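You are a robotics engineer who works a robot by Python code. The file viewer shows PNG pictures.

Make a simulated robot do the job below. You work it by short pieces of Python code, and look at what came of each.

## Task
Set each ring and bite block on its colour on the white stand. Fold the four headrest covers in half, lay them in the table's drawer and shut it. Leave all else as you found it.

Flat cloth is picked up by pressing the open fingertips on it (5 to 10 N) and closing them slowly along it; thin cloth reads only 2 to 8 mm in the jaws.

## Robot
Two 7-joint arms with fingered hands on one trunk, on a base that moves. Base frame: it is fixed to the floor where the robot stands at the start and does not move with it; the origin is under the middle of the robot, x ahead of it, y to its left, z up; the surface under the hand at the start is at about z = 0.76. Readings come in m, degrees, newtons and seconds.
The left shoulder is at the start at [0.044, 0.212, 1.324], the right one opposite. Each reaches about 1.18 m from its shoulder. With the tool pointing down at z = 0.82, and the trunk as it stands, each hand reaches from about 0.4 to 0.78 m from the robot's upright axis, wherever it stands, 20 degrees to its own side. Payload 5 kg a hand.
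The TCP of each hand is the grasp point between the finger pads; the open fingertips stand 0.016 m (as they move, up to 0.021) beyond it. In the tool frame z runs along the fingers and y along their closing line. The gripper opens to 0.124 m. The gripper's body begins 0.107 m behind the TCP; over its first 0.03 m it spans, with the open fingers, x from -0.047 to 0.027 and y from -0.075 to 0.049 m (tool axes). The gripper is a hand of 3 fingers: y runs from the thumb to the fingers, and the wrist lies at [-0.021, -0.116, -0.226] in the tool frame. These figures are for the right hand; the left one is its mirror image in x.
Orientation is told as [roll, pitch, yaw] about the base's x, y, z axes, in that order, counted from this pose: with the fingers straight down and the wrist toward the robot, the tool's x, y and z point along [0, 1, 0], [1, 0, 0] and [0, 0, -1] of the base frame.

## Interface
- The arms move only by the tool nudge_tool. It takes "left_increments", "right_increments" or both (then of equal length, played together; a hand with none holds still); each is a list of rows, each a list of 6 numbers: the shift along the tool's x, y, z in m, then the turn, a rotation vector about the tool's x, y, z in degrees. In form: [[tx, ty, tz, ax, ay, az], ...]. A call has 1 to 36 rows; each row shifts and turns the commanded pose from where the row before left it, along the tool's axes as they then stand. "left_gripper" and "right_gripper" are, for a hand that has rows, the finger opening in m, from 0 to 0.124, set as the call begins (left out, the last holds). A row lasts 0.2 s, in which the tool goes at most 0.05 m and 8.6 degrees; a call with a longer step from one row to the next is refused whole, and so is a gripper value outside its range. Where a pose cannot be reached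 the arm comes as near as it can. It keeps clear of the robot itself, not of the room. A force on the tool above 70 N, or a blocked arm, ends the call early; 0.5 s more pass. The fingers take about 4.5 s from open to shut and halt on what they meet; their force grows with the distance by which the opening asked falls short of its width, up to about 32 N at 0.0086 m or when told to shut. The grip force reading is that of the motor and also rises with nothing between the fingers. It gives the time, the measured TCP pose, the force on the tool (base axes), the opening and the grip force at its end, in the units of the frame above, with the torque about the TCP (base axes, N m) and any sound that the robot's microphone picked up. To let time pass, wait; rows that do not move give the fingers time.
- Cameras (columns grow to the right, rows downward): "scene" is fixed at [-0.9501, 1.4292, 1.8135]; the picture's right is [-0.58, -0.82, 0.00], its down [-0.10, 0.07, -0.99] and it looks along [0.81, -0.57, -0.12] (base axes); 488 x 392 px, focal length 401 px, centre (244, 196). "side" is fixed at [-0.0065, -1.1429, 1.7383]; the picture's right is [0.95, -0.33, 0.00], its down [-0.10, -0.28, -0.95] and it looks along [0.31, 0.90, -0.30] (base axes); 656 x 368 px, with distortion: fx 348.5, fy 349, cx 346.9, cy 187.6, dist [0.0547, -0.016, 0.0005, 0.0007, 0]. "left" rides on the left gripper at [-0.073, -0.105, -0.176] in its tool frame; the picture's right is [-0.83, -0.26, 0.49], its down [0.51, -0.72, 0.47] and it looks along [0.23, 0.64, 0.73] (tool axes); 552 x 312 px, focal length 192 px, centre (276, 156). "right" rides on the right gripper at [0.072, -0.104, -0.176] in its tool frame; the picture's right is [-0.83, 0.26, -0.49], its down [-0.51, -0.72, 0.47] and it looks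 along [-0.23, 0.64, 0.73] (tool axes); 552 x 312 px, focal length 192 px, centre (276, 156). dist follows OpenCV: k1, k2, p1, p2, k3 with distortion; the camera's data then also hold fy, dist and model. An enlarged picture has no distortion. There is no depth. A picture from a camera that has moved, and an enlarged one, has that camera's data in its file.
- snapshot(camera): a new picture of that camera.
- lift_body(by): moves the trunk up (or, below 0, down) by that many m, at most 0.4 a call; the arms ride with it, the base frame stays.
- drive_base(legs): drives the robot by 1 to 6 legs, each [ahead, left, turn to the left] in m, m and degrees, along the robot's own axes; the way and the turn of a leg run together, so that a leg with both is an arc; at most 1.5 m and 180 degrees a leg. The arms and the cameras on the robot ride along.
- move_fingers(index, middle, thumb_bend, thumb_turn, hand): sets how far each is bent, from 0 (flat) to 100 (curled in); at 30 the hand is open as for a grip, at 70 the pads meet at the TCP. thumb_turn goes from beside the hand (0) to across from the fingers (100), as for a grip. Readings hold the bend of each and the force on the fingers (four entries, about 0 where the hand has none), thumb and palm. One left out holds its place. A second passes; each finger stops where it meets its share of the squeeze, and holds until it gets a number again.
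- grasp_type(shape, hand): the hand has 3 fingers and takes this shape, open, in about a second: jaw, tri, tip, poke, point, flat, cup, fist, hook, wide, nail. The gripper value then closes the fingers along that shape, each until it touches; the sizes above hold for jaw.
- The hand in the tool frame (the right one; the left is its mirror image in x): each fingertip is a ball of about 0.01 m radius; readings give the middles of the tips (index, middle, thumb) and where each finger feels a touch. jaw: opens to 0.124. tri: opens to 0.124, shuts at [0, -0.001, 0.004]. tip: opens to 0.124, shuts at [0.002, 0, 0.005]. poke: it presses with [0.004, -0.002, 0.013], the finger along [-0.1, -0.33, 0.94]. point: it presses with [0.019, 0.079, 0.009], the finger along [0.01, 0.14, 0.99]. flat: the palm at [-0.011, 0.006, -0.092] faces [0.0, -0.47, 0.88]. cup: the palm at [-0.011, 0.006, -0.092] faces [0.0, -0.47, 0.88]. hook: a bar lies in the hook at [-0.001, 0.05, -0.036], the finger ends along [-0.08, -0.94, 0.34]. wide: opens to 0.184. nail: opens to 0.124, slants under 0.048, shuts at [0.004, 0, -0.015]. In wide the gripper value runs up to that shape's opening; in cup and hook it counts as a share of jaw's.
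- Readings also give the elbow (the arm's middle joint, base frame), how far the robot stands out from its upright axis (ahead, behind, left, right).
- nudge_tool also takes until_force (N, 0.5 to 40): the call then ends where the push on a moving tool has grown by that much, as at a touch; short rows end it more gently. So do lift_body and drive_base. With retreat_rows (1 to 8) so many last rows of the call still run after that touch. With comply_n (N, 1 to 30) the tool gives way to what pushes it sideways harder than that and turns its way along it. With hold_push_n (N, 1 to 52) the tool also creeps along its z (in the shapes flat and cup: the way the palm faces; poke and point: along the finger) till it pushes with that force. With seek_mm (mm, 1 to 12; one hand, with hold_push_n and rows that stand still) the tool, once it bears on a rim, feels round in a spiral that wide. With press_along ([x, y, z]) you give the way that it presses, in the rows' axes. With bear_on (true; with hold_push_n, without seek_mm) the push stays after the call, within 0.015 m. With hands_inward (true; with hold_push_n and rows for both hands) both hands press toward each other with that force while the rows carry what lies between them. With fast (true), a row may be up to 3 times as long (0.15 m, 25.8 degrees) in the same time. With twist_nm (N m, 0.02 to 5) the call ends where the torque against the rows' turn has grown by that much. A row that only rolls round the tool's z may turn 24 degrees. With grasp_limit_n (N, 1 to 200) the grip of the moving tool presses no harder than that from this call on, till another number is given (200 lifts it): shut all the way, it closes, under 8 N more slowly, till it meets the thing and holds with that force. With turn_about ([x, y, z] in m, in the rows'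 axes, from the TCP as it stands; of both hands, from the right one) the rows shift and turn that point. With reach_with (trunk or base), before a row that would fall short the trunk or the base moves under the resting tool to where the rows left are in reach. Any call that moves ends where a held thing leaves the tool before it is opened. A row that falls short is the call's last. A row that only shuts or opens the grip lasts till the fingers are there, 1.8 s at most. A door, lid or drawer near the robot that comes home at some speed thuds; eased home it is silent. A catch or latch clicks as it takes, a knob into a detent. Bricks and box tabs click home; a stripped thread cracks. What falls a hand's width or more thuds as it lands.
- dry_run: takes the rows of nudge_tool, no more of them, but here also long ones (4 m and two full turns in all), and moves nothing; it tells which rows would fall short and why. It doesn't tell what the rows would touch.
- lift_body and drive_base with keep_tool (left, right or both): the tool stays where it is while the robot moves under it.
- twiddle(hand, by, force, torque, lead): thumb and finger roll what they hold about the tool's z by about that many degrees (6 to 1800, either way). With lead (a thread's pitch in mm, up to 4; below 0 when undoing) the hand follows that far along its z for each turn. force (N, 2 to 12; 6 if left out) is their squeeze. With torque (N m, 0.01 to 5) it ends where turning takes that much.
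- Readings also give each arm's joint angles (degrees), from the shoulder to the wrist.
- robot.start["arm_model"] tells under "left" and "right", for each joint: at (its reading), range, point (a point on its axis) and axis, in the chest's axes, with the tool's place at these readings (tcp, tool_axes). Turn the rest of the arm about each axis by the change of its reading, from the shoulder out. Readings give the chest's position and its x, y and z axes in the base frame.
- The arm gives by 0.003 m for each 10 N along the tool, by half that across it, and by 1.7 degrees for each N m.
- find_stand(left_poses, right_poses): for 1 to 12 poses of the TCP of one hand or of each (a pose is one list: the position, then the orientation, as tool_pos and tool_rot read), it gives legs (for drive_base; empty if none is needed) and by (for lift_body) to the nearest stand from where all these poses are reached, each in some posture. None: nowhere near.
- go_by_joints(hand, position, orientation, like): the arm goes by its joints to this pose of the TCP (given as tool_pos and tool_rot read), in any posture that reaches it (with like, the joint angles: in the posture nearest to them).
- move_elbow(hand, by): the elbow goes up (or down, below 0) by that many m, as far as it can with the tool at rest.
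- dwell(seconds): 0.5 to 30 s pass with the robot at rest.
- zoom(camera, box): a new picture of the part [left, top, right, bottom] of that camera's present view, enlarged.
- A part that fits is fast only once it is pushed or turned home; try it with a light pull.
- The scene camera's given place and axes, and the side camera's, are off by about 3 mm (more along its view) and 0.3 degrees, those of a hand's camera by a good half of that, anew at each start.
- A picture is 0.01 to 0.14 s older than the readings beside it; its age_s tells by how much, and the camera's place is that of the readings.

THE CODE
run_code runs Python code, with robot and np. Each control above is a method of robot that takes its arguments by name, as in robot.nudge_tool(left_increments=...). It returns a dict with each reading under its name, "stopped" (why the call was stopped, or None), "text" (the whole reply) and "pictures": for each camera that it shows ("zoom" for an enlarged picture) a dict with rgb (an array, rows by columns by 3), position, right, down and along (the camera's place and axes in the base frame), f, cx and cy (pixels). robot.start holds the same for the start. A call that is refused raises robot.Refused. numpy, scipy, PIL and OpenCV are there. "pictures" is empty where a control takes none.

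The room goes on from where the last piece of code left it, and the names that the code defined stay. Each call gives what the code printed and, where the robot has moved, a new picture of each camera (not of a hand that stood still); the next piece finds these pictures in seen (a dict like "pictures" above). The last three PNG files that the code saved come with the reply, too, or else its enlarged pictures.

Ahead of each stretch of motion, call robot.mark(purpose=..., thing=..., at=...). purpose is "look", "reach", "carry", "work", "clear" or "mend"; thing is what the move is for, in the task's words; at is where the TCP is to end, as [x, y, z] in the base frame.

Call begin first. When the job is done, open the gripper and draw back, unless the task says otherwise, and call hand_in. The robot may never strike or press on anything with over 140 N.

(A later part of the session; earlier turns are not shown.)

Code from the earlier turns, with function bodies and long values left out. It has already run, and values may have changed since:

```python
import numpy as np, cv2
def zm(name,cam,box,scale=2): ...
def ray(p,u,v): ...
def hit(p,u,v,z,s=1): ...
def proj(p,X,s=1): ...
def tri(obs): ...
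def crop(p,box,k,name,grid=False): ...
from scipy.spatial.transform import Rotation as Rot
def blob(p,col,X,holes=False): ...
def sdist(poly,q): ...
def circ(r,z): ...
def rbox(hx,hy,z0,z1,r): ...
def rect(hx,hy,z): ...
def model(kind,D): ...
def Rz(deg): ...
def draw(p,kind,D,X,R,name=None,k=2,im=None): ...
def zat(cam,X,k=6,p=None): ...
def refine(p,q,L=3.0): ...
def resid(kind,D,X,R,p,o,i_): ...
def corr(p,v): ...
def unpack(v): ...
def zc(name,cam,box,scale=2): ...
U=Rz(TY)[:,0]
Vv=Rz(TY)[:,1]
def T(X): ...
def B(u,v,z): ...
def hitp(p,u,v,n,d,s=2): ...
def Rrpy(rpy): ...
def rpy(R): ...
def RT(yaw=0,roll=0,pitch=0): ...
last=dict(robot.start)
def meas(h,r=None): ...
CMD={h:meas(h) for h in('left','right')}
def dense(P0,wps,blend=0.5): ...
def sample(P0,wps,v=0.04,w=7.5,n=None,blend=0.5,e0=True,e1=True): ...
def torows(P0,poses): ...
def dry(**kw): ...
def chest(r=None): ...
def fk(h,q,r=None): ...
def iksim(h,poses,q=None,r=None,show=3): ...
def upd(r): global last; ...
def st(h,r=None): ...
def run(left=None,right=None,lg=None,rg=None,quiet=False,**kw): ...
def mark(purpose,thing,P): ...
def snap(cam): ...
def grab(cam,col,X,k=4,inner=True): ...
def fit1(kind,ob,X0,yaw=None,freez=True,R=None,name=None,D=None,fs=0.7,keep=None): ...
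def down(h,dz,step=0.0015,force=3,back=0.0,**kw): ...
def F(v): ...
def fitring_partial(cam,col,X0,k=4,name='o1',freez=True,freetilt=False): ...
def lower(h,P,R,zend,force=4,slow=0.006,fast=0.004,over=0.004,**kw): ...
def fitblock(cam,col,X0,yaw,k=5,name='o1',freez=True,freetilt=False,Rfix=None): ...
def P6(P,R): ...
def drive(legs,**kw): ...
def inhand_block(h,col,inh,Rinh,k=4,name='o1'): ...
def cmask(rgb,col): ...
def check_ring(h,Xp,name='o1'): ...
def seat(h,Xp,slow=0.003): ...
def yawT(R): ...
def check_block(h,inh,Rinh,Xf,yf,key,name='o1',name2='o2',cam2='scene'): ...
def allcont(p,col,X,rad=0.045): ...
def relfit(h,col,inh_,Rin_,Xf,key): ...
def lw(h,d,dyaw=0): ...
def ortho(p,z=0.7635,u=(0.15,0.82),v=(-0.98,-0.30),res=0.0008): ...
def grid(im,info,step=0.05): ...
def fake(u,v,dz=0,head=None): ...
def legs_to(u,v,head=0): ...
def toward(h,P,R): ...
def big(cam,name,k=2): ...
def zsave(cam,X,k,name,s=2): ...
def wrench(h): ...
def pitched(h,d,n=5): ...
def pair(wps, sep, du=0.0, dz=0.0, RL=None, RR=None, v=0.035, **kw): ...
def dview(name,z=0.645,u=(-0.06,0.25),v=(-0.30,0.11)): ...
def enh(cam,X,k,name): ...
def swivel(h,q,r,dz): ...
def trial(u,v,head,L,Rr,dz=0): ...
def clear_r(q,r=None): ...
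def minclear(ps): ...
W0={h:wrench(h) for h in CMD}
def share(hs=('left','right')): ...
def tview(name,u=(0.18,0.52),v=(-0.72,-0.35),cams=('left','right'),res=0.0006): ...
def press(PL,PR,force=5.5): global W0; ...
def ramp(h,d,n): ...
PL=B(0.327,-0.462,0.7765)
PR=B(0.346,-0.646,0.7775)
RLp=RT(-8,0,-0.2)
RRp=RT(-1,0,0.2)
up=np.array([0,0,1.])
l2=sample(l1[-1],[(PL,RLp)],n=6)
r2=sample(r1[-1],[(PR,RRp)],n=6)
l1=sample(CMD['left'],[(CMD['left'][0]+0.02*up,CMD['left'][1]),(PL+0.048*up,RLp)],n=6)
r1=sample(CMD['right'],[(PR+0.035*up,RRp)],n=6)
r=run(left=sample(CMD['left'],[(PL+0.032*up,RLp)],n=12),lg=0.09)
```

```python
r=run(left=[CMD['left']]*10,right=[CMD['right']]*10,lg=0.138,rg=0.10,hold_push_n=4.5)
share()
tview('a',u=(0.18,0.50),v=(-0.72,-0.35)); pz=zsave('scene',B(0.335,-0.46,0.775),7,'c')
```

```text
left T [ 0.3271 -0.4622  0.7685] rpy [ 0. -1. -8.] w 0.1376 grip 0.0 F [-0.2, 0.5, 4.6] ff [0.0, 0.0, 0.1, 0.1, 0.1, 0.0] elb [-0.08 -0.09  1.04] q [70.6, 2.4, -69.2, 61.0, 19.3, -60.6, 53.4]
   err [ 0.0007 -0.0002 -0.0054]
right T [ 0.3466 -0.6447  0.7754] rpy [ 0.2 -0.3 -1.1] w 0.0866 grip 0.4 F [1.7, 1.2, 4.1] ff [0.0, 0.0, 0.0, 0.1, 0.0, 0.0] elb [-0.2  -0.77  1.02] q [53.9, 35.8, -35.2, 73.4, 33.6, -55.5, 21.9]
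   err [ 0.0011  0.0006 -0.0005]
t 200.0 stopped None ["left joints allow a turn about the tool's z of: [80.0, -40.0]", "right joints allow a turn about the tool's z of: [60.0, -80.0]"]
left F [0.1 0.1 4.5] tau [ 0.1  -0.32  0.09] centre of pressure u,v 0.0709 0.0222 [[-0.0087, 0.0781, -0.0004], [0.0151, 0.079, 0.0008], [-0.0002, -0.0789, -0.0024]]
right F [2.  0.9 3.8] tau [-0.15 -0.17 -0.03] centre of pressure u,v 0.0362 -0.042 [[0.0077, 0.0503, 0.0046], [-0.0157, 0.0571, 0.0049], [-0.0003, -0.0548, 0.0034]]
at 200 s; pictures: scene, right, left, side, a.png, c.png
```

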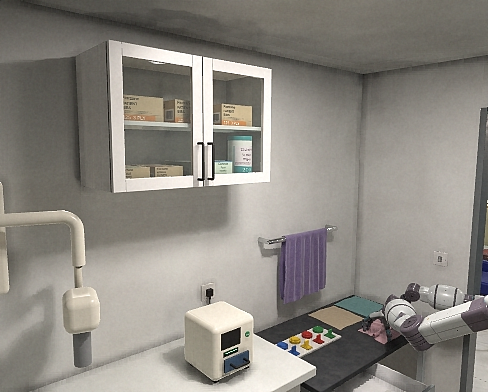

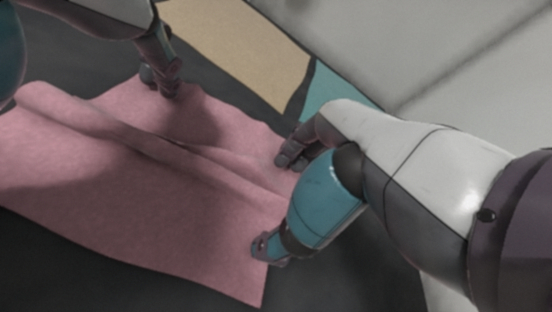

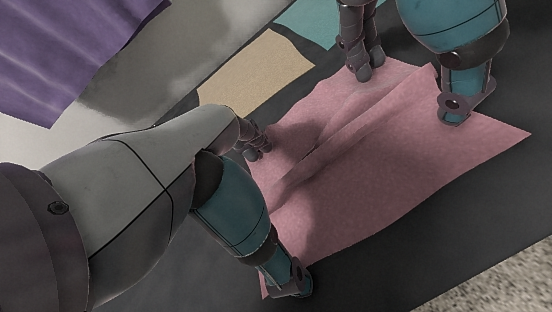

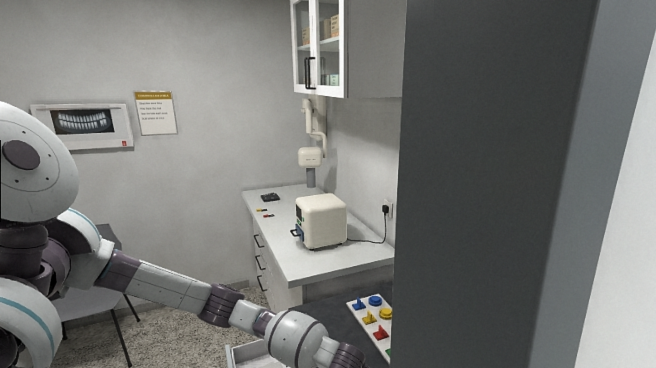

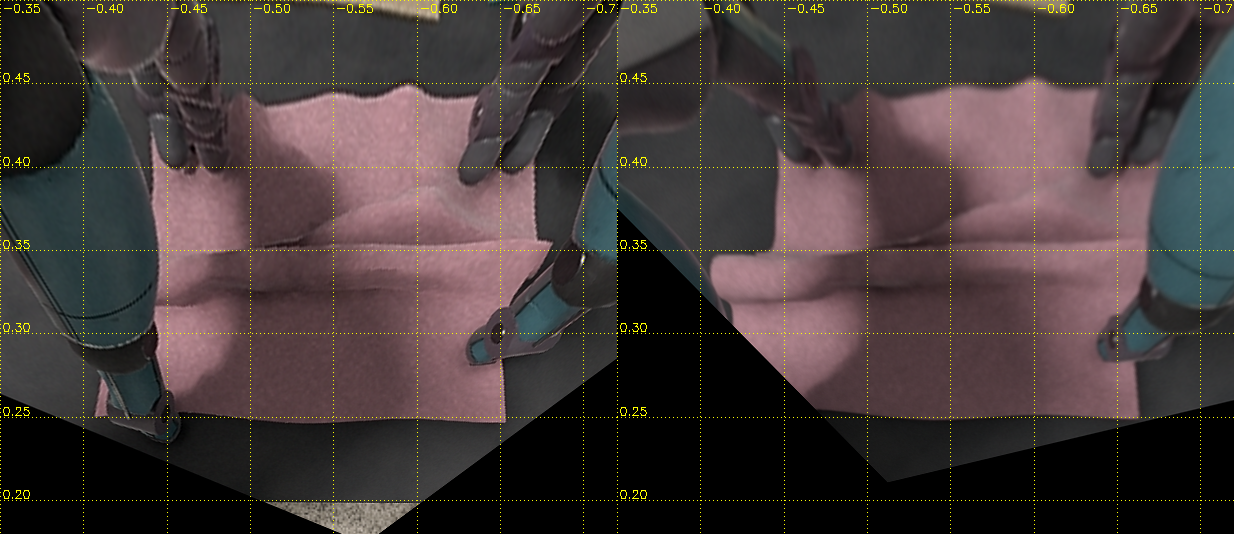

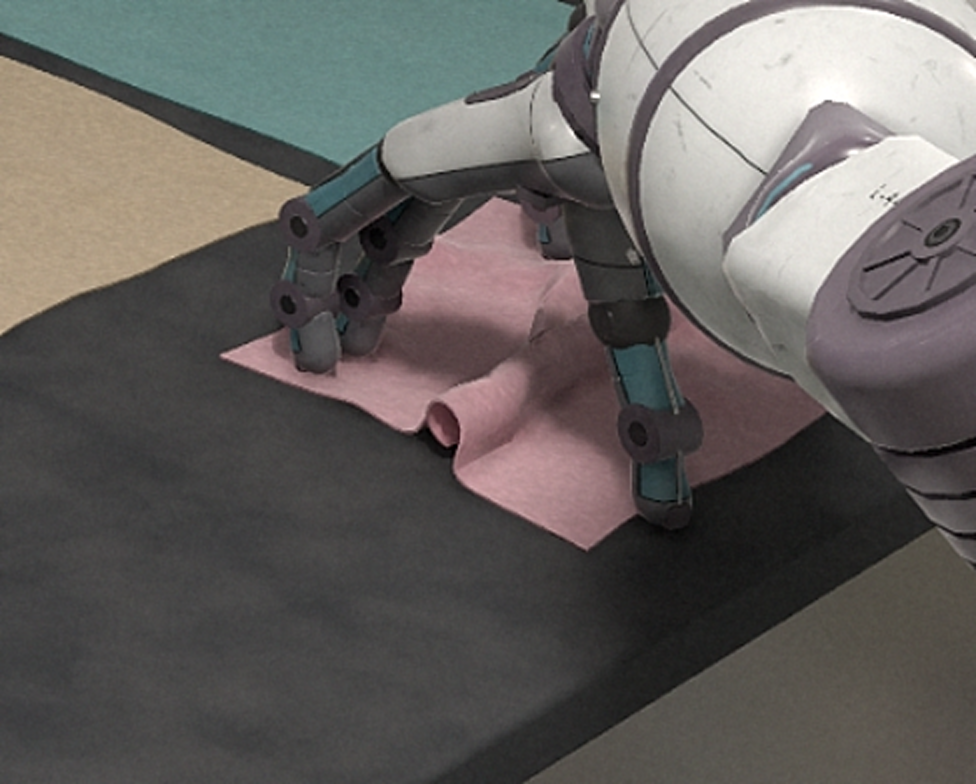

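```python
zsave('left',B(0.33,-0.645,0.775),3.5,'a'); zsave('right',B(0.33,-0.44,0.775),3.5,'b'); zsave('scene',B(0.32,-0.44,0.775),10,'c')
print(last['text'])
```

```text
clock: 200.0
left_tool_pos: [0.3676, -0.4307, 0.7685]
left_tool_rot: [0.0, -1.0, -2.8]
left_ft_force: [-0.2, 0.5, 4.6]
left_mean force: [-0.57, 0.08, 4.38]
left_wrist_torque: [0.08, -0.34, 0.07]
left_width: 0.1376
left_grip_force: 0.0
left_shape: wide
left_bend: [28.0, 27.0, 18.0, 97.0]
left_finger forces: [0.0, 0.0, 0.1, 0.1, 0.1, 0.0]
left_fingertips: [[-0.0087, 0.0781, -0.0004], [0.0151, 0.079, 0.0008], [-0.0002, -0.0789, -0.0024]]
left_joint angles: [70.6, 2.4, -69.2, 61.0, 19.3, -60.6, 53.4]
left_elbow: [-0.0679, -0.0999, 1.0449]
right_tool_pos: [0.4036, -0.6106, 0.7754]
right_tool_rot: [0.2, -0.3, 4.1]
right_ft_force: [1.7, 1.2, 4.1]
right_mean force: [1.37, 0.56, 4.1]
right_wrist_torque: [-0.15, -0.19, -0.03]
right_width: 0.0866
right_grip_force: 0.4
right_shape: jaw
right_bend: [44.0, 40.0, 42.0, 99.0]
right_finger forces: [0.0, 0.0, 0.0, 0.1, 0.0, 0.0]
right_fingertips: [[0.0077, 0.0503, 0.0046], [-0.0157, 0.0571, 0.0049], [-0.0003, -0.0548, 0.0034]]
right_joint angles: [53.9, 35.8, -35.2, 73.4, 33.6, -55.5, 21.9]
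right_elbow: [-0.1302, -0.7819, 1.0189]
left joints allow a turn about the tool's z of: [80.0, -40.0]
right joints allow a turn about the tool's z of: [60.0, -80.0]
trunk travel left (down, up): [-0.51, 0.053]
robot x, y, heading: [-0.4815, -0.3418, 5.6]
stands out: [0.94, 0.26, 0.29, 0.57]
chest position: [-0.4554, -0.3372, 1.3313]
chest axes: [[0.9473, 0.0948, -0.306], [-0.0997, 0.995, -0.0003], [0.3044, 0.0308, 0.952]]
at 200 s; pictures: a.png, b.png, c.png
```

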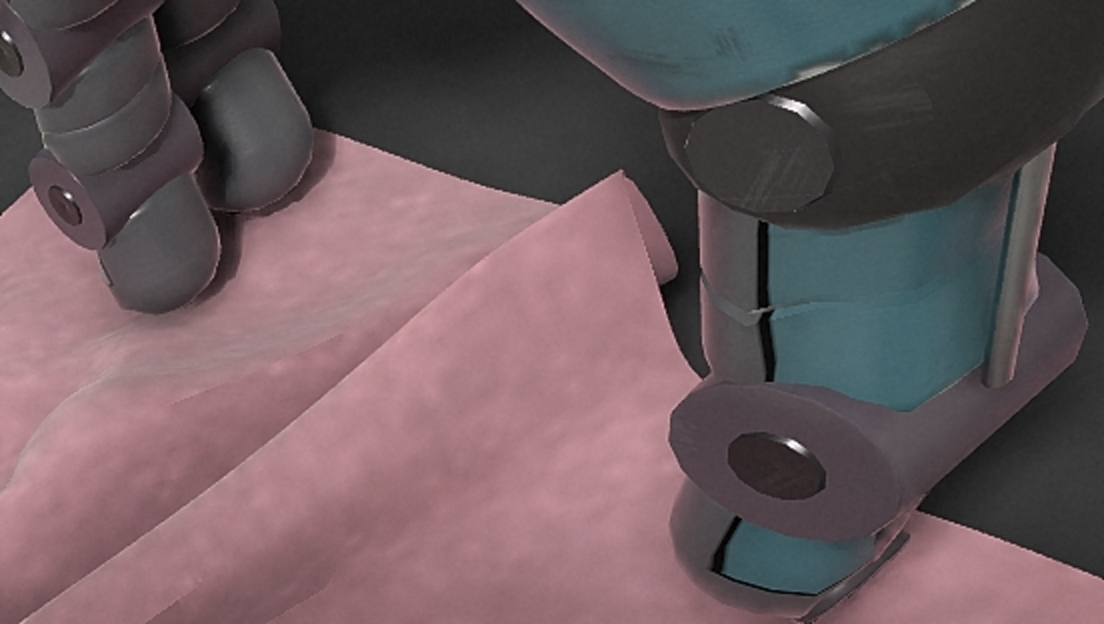

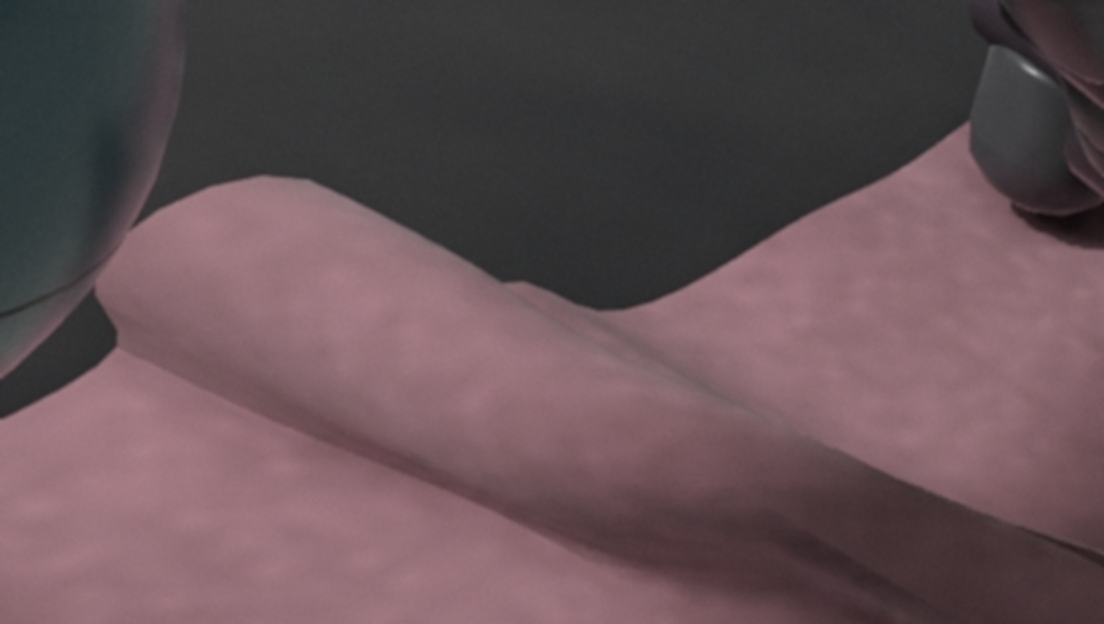

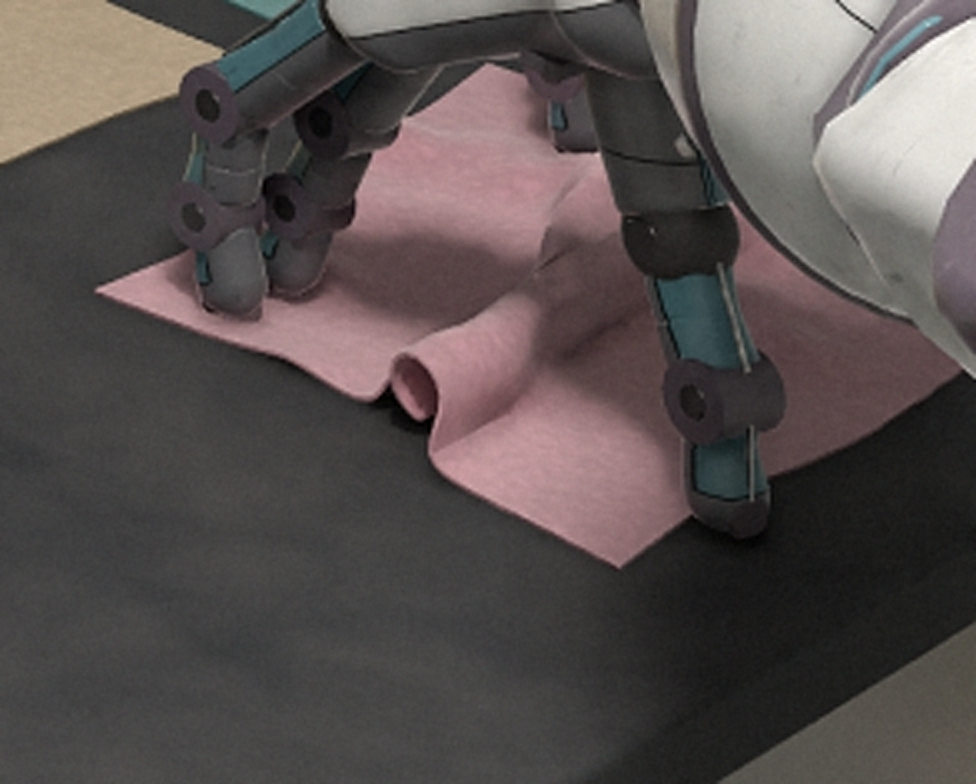

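```python
RLp=RT(-8,0,-1.0); PL=B(0.335,-0.462,0.7785)
l1=sample(CMD['left'],[(B(0.330,-0.462,0.787),RLp)],n=4)
r=run(left=l1,quiet=True)
l2=[(B(0.330+0.005*min(1,(k+1)/6),-0.462,0.787),RLp) for k in range(9)]+sample((B(0.335,-0.462,0.787),RLp),[(PL,RLp)],n=4)
r=run(left=l2,lg=0.082,quiet=True); W0['left']=wrench('left'); print(W0, r['left_width'])
r=run(left=[CMD['left']]*5,right=[(CMD['right'][0],RT(-1.1,0,-1.0))]*5,hold_push_n=5.5)
share()
```

```text
t 201.3 stopped None ["left joints allow a turn about the tool's z of: [80.0, -50.0]"]
t 205.3 stopped None ["left joints allow a turn about the tool's z of: [80.0, -50.0]"]
{'left': (array([-0.6,  0.2,  0.2]), array([-0.01, -0.08,  0.  ])), 'right': (array([-0.2,  0.1,  0.3]), array([-0.02, -0.01,  0.  ]))} 0.0813
left T [ 0.3345 -0.4628  0.7733] rpy [-0.1 -0.6 -7.9] w 0.0813 grip 0.1 F [0.3, 0.7, 6.0] ff [0.1, 0.0, 0.0, 0.0, 0.2, 0.1] elb [-0.07 -0.1   1.05] q [71.0, 1.6, -68.2, 59.3, 20.0, -60.4, 52.0]
   err [-0.0005 -0.0008 -0.0052]
right T [ 0.3461 -0.6444  0.7752] rpy [-0.1 -0.3 -1. ] w 0.0844 grip 0.9 F [0.3, 0.6, 6.2] ff [0.0, 0.0, 0.0, 0.1, 0.0, 0.1] elb [-0.2  -0.77  1.02] q [53.9, 35.7, -35.2, 73.4, 33.3, -55.5, 21.9]
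   err [-0.0005  0.0002 -0.0002]
t 206.6 stopped None ["left joints allow a turn about the tool's z of: [80.0, -40.0]", "right joints allow a turn about the tool's z of: [50.0, -90.0]"]
left F [0.9 0.4 5.8] tau [ 0.08 -0.09  0.03] centre of pressure u,v 0.0127 0.0131 [[-0.0097, 0.0492, 0.0056], [0.0154, 0.0501, 0.0052], [-0.0001, -0.0516, 0.0039]]
right F [0.5 0.5 5.9] tau [-0.08  0.16 -0.05] centre of pressure u,v -0.0281 -0.014 [[0.0085, 0.0492, 0.005], [-0.0161, 0.0549, 0.0039], [0.0, -0.0541, 0.0032]]
at 207 s; pictures: scene, left, side
```

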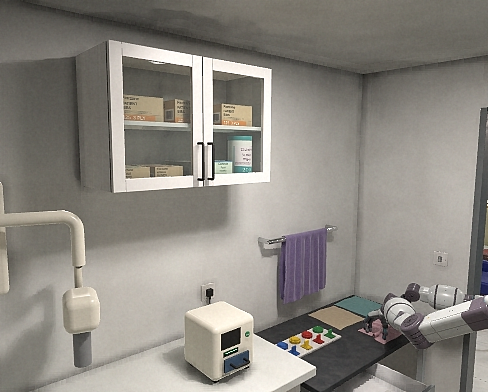

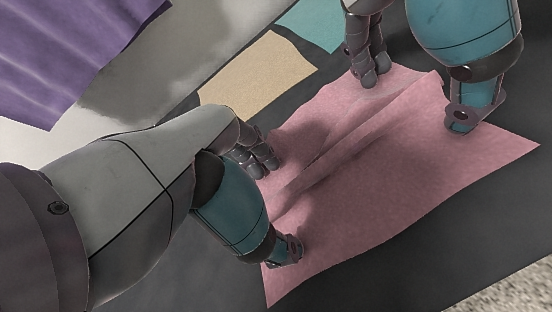

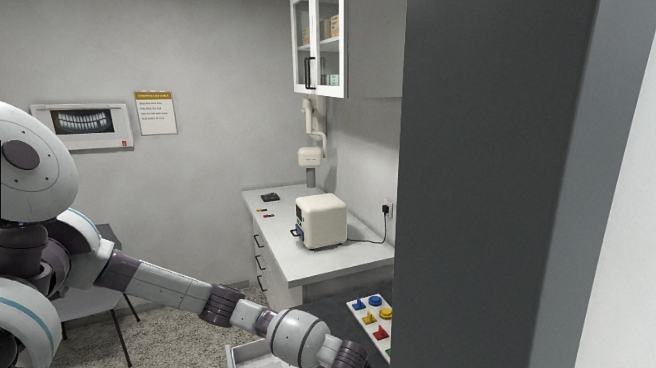

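```python
def drag(h,du,n,N,p0,p1):
    p,R=CMD[h]; out=[]
    for k in range(N):
        t=min(1,(k+1)/n); out.append((p+U*du*t,Rot.from_rotvec(np.radians(p0+(p1-p0)*t)*Vv).as_matrix()@R))
    return out
r=run(left=drag('left',-0.031,11,12,-0.5,-1.0),right=drag('right',-0.021,8,12,0.0,-0.3),lg=0.143,rg=0.124,hold_push_n=5.5)
share()
tview('a',u=(0.18,0.50),v=(-0.72,-0.35)); pz=zsave('scene',B(0.32,-0.46,0.775),7,'c')
```

```text
left T [ 0.3048 -0.4619  0.766 ] rpy [ 0.3 -1.7 -8. ] w 0.1433 grip 0.0 F [3.6, 0.0, 5.1] ff [0.0, 0.0, 0.0, 0.0, 1.5, 0.0] elb [-0.09 -0.08  1.03] q [68.4, 4.0, -68.9, 66.1, 16.3, -62.9, 55.1]
   err [ 0.0013  0.0009 -0.0073]
right T [ 0.3265 -0.6441  0.7739] rpy [-0.3 -1.  -1. ] w 0.1178 grip 0.1 F [1.4, 1.3, 4.7] ff [0.0, 0.0, 0.0, 0.2, 0.0, 0.1] elb [-0.22 -0.78  1.01] q [51.1, 37.4, -34.5, 77.8, 32.1, -55.8, 24.0]
   err [ 0.0013  0.0003 -0.0013]
t 209.5 stopped None ["left joints allow a turn about the tool's z of: [90.0, -40.0]", "right joints allow a turn about the tool's z of: [60.0, -100.0]"]
left F [ 4.2 -0.6  4.9] tau [ 0.08 -0.07 -0.03] centre of pressure u,v 0.0011 0.019 [[-0.0089, 0.0806, -0.0009], [0.0154, 0.081, -0.0015], [-0.0001, -0.082, -0.0034]]
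right F [1.7 1.1 4.4] tau [-0.08 -0.09  0.01] centre of pressure u,v 0.0154 -0.0215 [[0.0081, 0.0708, 0.0043], [-0.0152, 0.0711, 0.0049], [0.0009, -0.0741, 0.0011]]
at 210 s; pictures: scene, right, left, side, a.png, c.png
```

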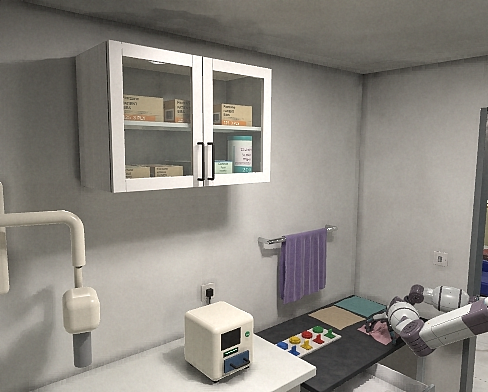

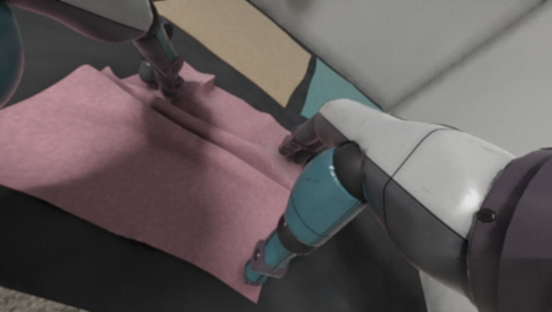

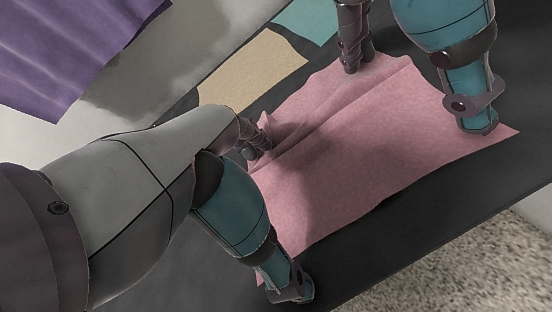

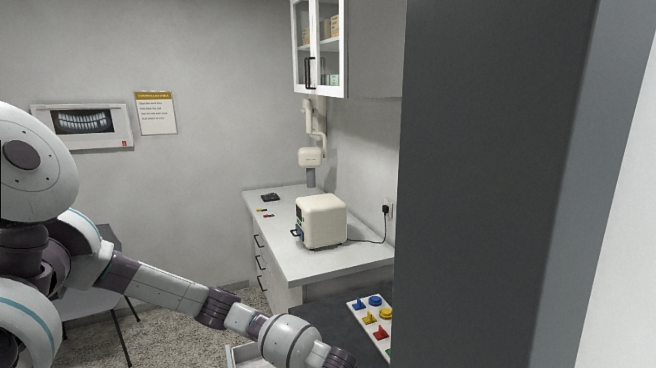

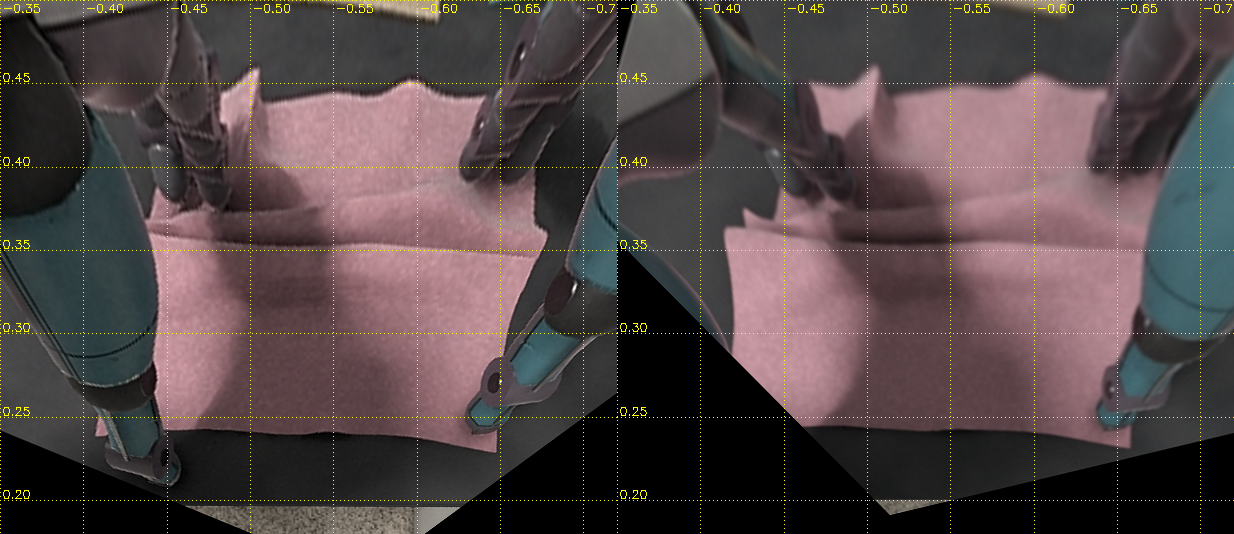

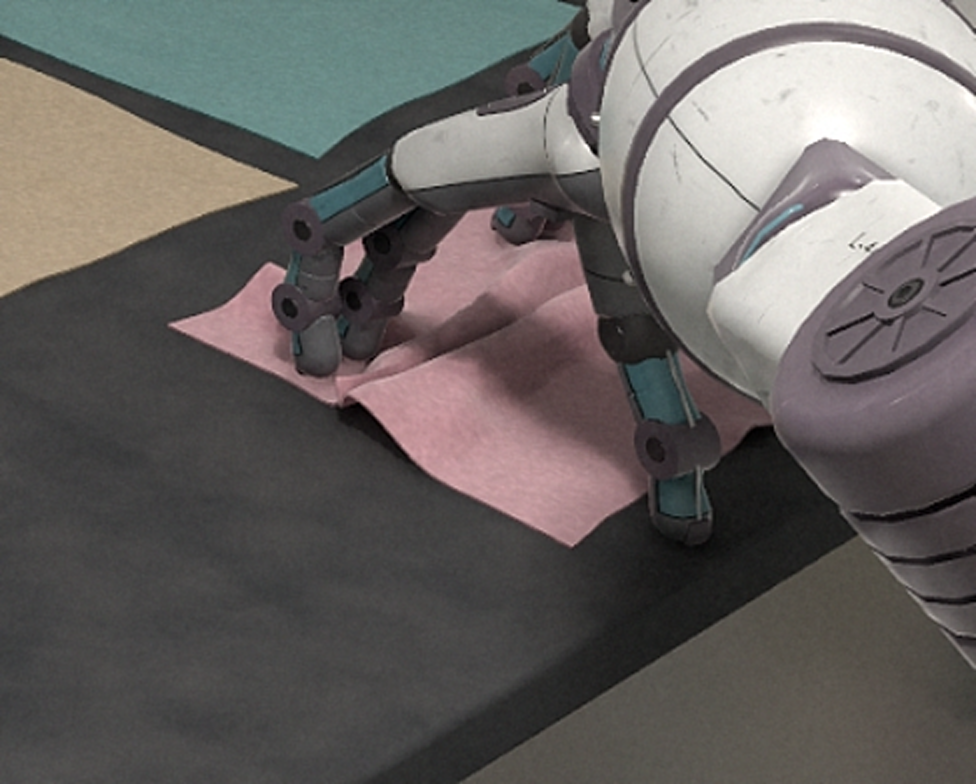

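```python
zsave('left',B(0.36,-0.62,0.77),4,'a'); zsave('right',B(0.37,-0.46,0.77),4,'b'); zsave('scene',B(0.355,-0.44,0.77),14,'c')
print(last['text'])
```

```text
clock: 209.5
left_tool_pos: [0.3454, -0.4324, 0.766]
left_tool_rot: [0.3, -1.7, -2.8]
left_ft_force: [3.6, 0.0, 5.1]
left_wrist_torque: [0.08, -0.14, -0.03]
left_width: 0.1433
left_grip_force: 0.0
left_shape: wide
left_bend: [26.0, 26.0, 4.0, 99.0]
left_finger forces: [0.0, 0.0, 0.0, 0.0, 1.5, 0.0]
left_fingertips: [[-0.0089, 0.0806, -0.0009], [0.0154, 0.081, -0.0015], [-0.0001, -0.082, -0.0034]]
left_touch: [-, -, [-0.0006, -0.0818, 0.0066]]
left_joint angles: [68.4, 4.0, -68.9, 66.1, 16.3, -62.9, 55.1]
left_elbow: [-0.08, -0.088, 1.0299]
right_tool_pos: [0.3835, -0.6119, 0.7739]
right_tool_rot: [-0.3, -1.0, 4.2]
right_ft_force: [1.4, 1.3, 4.7]
right_wrist_torque: [-0.09, -0.11, 0.01]
right_width: 0.1178
right_grip_force: 0.1
right_shape: jaw
right_bend: [30.0, 30.0, 34.0, 97.0]
right_finger forces: [0.0, 0.0, 0.0, 0.2, 0.0, 0.1]
right_fingertips: [[0.0081, 0.0708, 0.0043], [-0.0152, 0.0711, 0.0049], [0.0009, -0.0741, 0.0011]]
right_joint angles: [51.1, 37.4, -34.5, 77.8, 32.1, -55.8, 24.0]
right_elbow: [-0.149, -0.796, 1.013]
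left joints allow a turn about the tool's z of: [90.0, -40.0]
right joints allow a turn about the tool's z of: [60.0, -100.0]
trunk travel left (down, up): [-0.511, 0.053]
robot x, y, heading: [-0.4815, -0.3418, 5.6]
stands out: [0.93, 0.26, 0.3, 0.58]
chest position: [-0.455, -0.3374, 1.3311]
chest axes: [[0.9472, 0.0947, -0.3064], [-0.0996, 0.995, -0.0003], [0.3048, 0.0308, 0.9519]]
at 210 s; pictures: a.png, b.png, c.png
```

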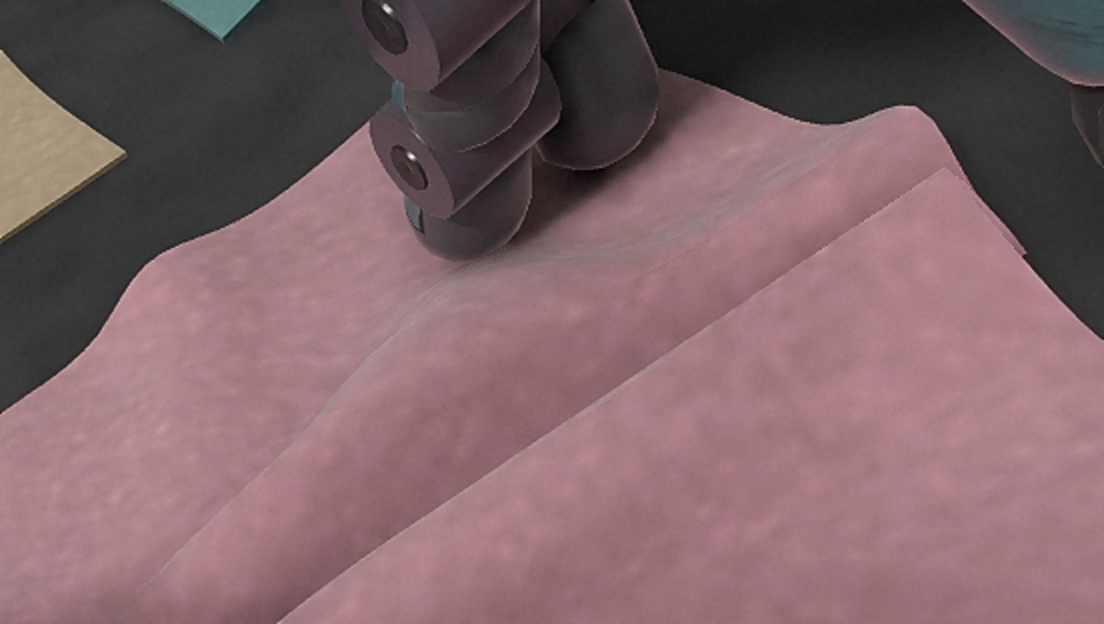

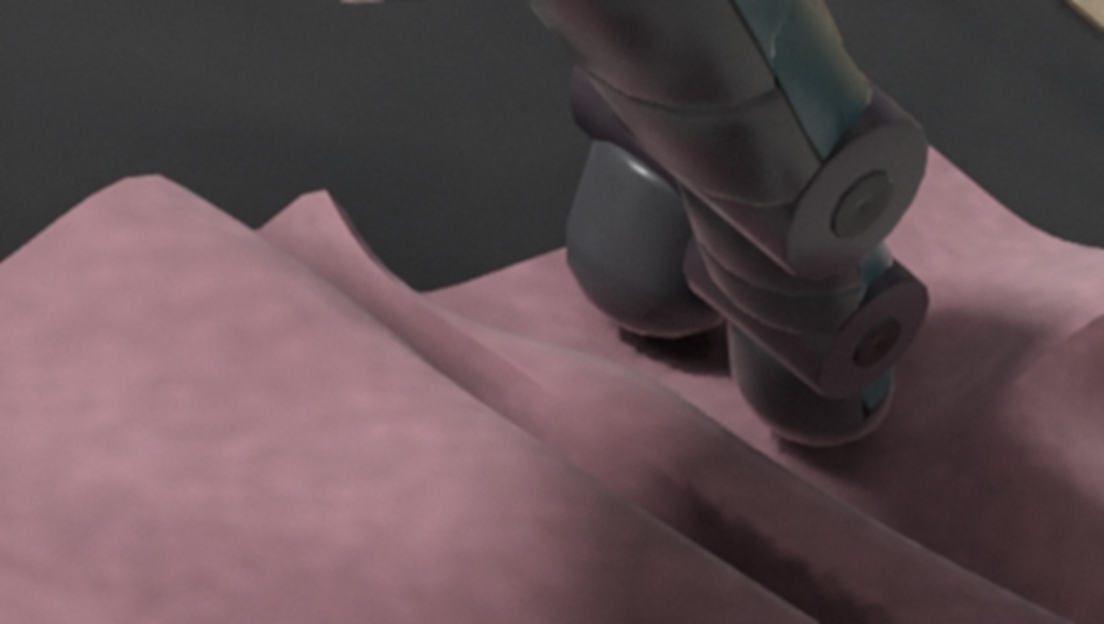

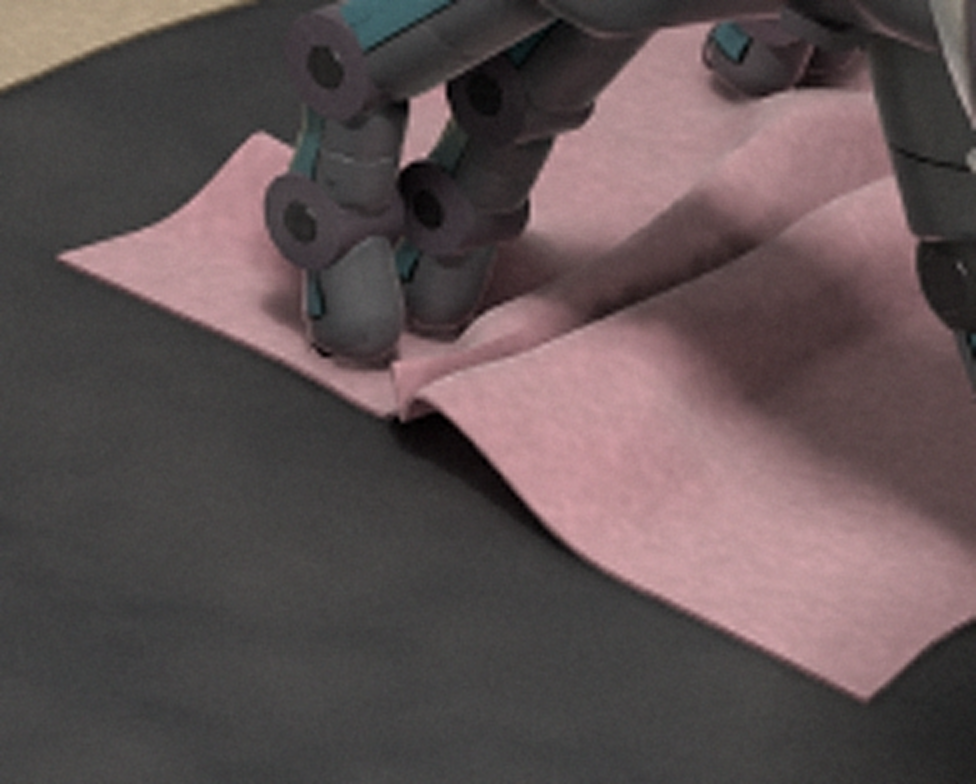

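```python
PL=B(0.355,-0.463,0.7775); PR=B(0.350,-0.647,0.7785); RLp=RT(-7,0,-0.1); RRp=RT(-1,0,0.2)
mark('reach','pink headrest cover',PL)
l1=sample(CMD['left'],[(CMD['left'][0]+0.022*up,CMD['left'][1]),(B(0.325,-0.463,0.80),RLp)],n=5); r1=sample(CMD['right'],[(CMD['right'][0]+0.02*up,CMD['right'][1]),(B(0.335,-0.646,0.80),RRp)],n=5)
r=run(left=l1,right=r1,quiet=True)
r=robot.grasp_type(shape='jaw',hand='left'); upd(r)
l1=sample(CMD['left'],[(PL+0.022*up,RLp)],n=14); r1=sample(CMD['right'],[(PR+0.022*up,RRp)],n=14)
r=run(left=l1,right=r1,lg=0.042,rg=0.052)
print(r['left_fingertips'],r['right_fingertips'])
tview('a',u=(0.18,0.50),v=(-0.72,-0.35)); pz=zsave('scene',B(0.35,-0.45,0.775),9,'c')
```

```text
t 211.3 stopped None ["left joints allow a turn about the tool's z of: [90.0, -40.0]", "right joints allow a turn about the tool's z of: [50.0, -100.0]"]
left T [ 0.3539 -0.4631  0.7959] rpy [-0.2  0.2 -6.9] w 0.0422 grip 0.0 F [-0.1, 0.0, -0.1] ff [0.0, 0.0, 0.1, 0.0, 0.1, 0.1] elb [-0.07 -0.11  1.06] q [72.6, 0.0, -65.5, 56.7, 21.1, -61.7, 49.5]
   err [-0.0011 -0.0001 -0.0036]
right T [ 0.3485 -0.6476  0.7973] rpy [ 0.2  0.4 -1. ] w 0.0528 grip 0.0 F [-0.2, 0.1, 0.2] ff [0.0, 0.0, 0.0, 0.1, 0.0, 0.0] elb [-0.2  -0.77  1.03] q [54.9, 36.3, -34.4, 74.6, 34.8, -58.2, 21.1]
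   err [-0.0015 -0.0006 -0.0032]
t 215.6 stopped None ["left joints allow a turn about the tool's z of: [70.0, -50.0]", "right joints allow a turn about the tool's z of: [50.0, -90.0]"]
[[-0.0084, 0.0297, 0.0047], [0.0155, 0.0312, 0.0045], [0.0006, -0.0322, 0.0031]] [[0.008, 0.0357, 0.0042], [-0.0158, 0.0358, 0.0054], [0.0002, -0.0377, 0.0032]]
at 216 s; pictures: scene, right, left, side, a.png, c.png
```

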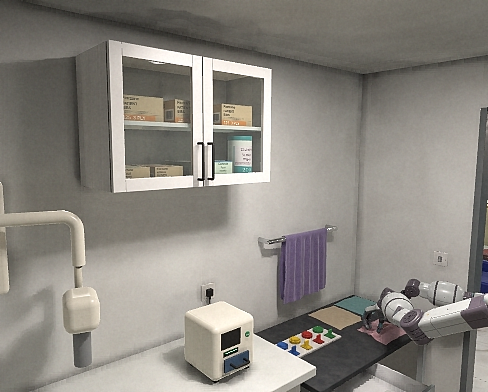

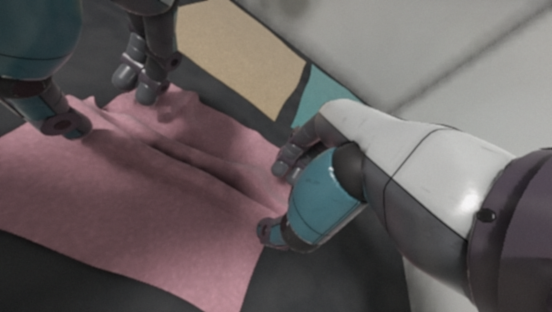

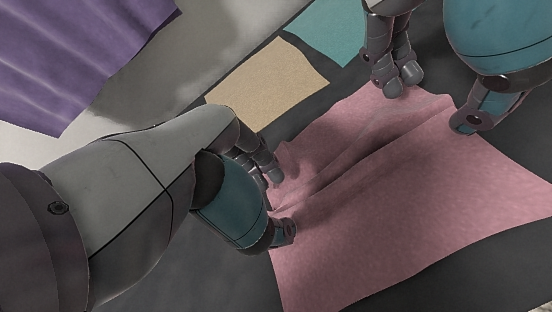

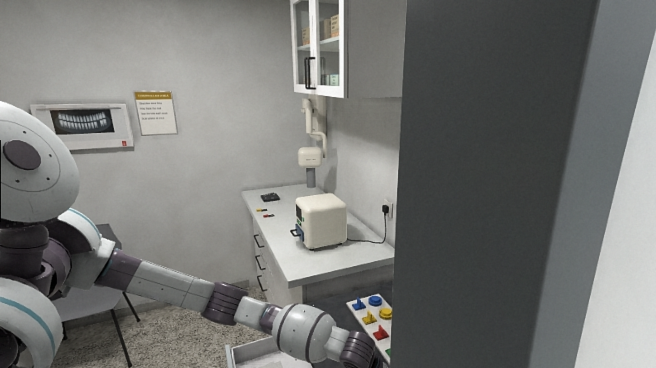

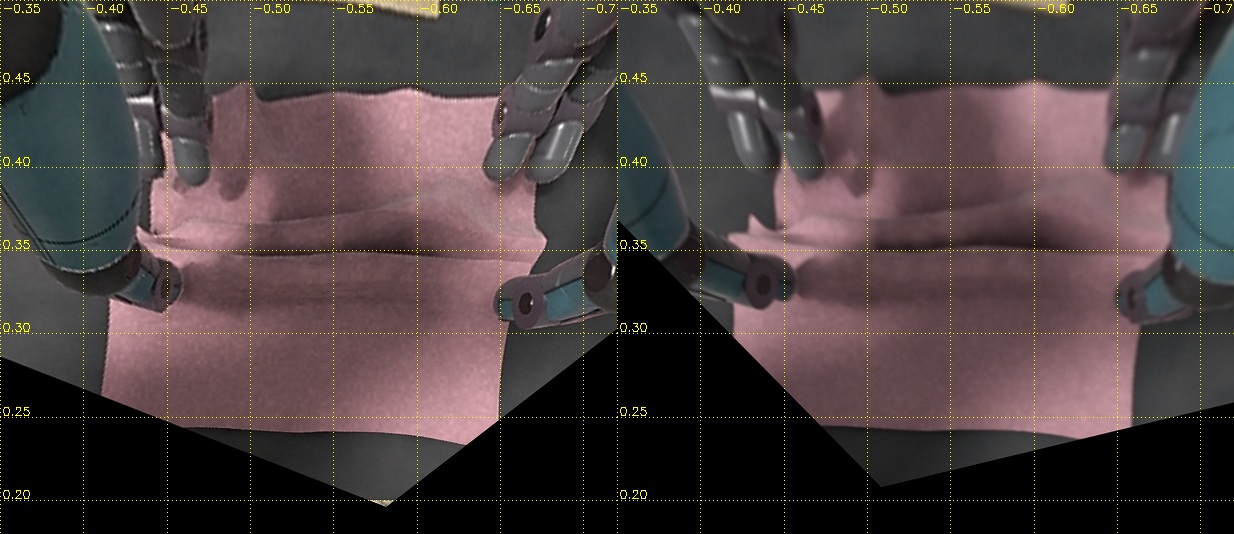

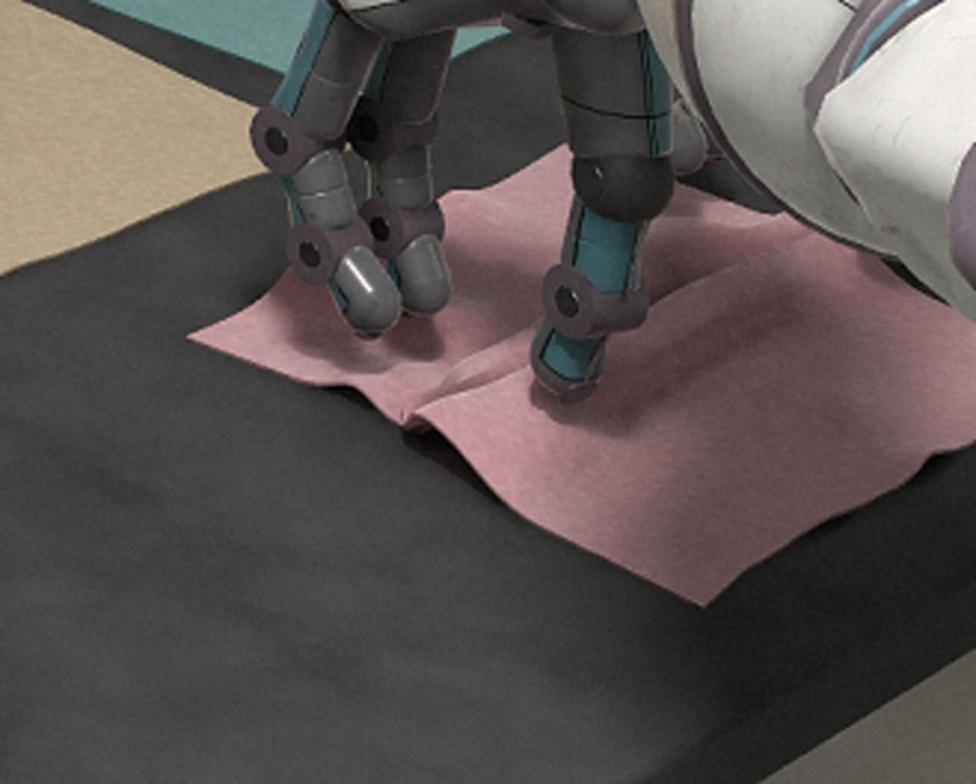

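```python
for h in CMD: CMD[h]=meas(h)
RLp=RT(-7,0,-0.3); RRp=RT(-1,0,0.0)
s=press(B(0.353,-0.464,0.7795),B(0.350,-0.646,0.780),6)
pz=zsave('scene',B(0.35,-0.45,0.775),9,'c'); zsave('left',B(0.35,-0.63,0.77),3.5,'a'); zsave('right',B(0.355,-0.46,0.77),3.5,'b');
```

```text
t 217.0 stopped None ["left joints allow a turn about the tool's z of: [70.0, -50.0]", "right joints allow a turn about the tool's z of: [40.0, -80.0]"]
{'left': array([0.1, 0.5, 0. ]), 'right': array([-0.1,  0.2,  0.6])}
left T [ 0.3531 -0.4639  0.7735] rpy [ 0.1 -0.3 -7. ] w 0.0426 grip 0.1 F [0.4, 0.7, 7.4] ff [0.6, 0.0, 0.0, 0.0, 0.9, 0.0] elb [-0.07 -0.12  1.06] q [72.2, -0.8, -67.2, 53.9, 20.4, -58.9, 50.5]
   err [ 0.0001  0.0001 -0.006 ]
right T [ 0.3496 -0.6457  0.7758] rpy [-0.1  0.  -1. ] w 0.0532 grip 0.2 F [1.1, 0.6, 7.1] ff [0.2, 0.0, 0.0, 0.0, 0.0, 0.0] elb [-0.2  -0.76  1.02] q [54.2, 35.2, -34.7, 72.4, 33.5, -55.7, 20.9]
   err [-0.0004  0.0003 -0.0042]
t 218.3 stopped None ["left joints allow a turn about the tool's z of: [70.0, -40.0]", "right joints allow a turn about the tool's z of: [40.0, -80.0]"]
left F [0.3 0.2 7.4] tau [ 0.1  -0.06  0.04] centre of pressure u,v 0.0073 0.0125 [[-0.0084, 0.0297, 0.0047], [0.0155, 0.0312, 0.0045], [0.0006, -0.0322, 0.0031]]
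right F [1.2 0.3 6.5] tau [-0.04  0.06  0.01] centre of pressure u,v -0.0127 -0.0075 [[0.008, 0.0357, 0.0042], [-0.0158, 0.0358, 0.0054], [0.0002, -0.0377, 0.0032]]
at 218 s; pictures: scene, right, left, side, c.png, a.png, b.png
```

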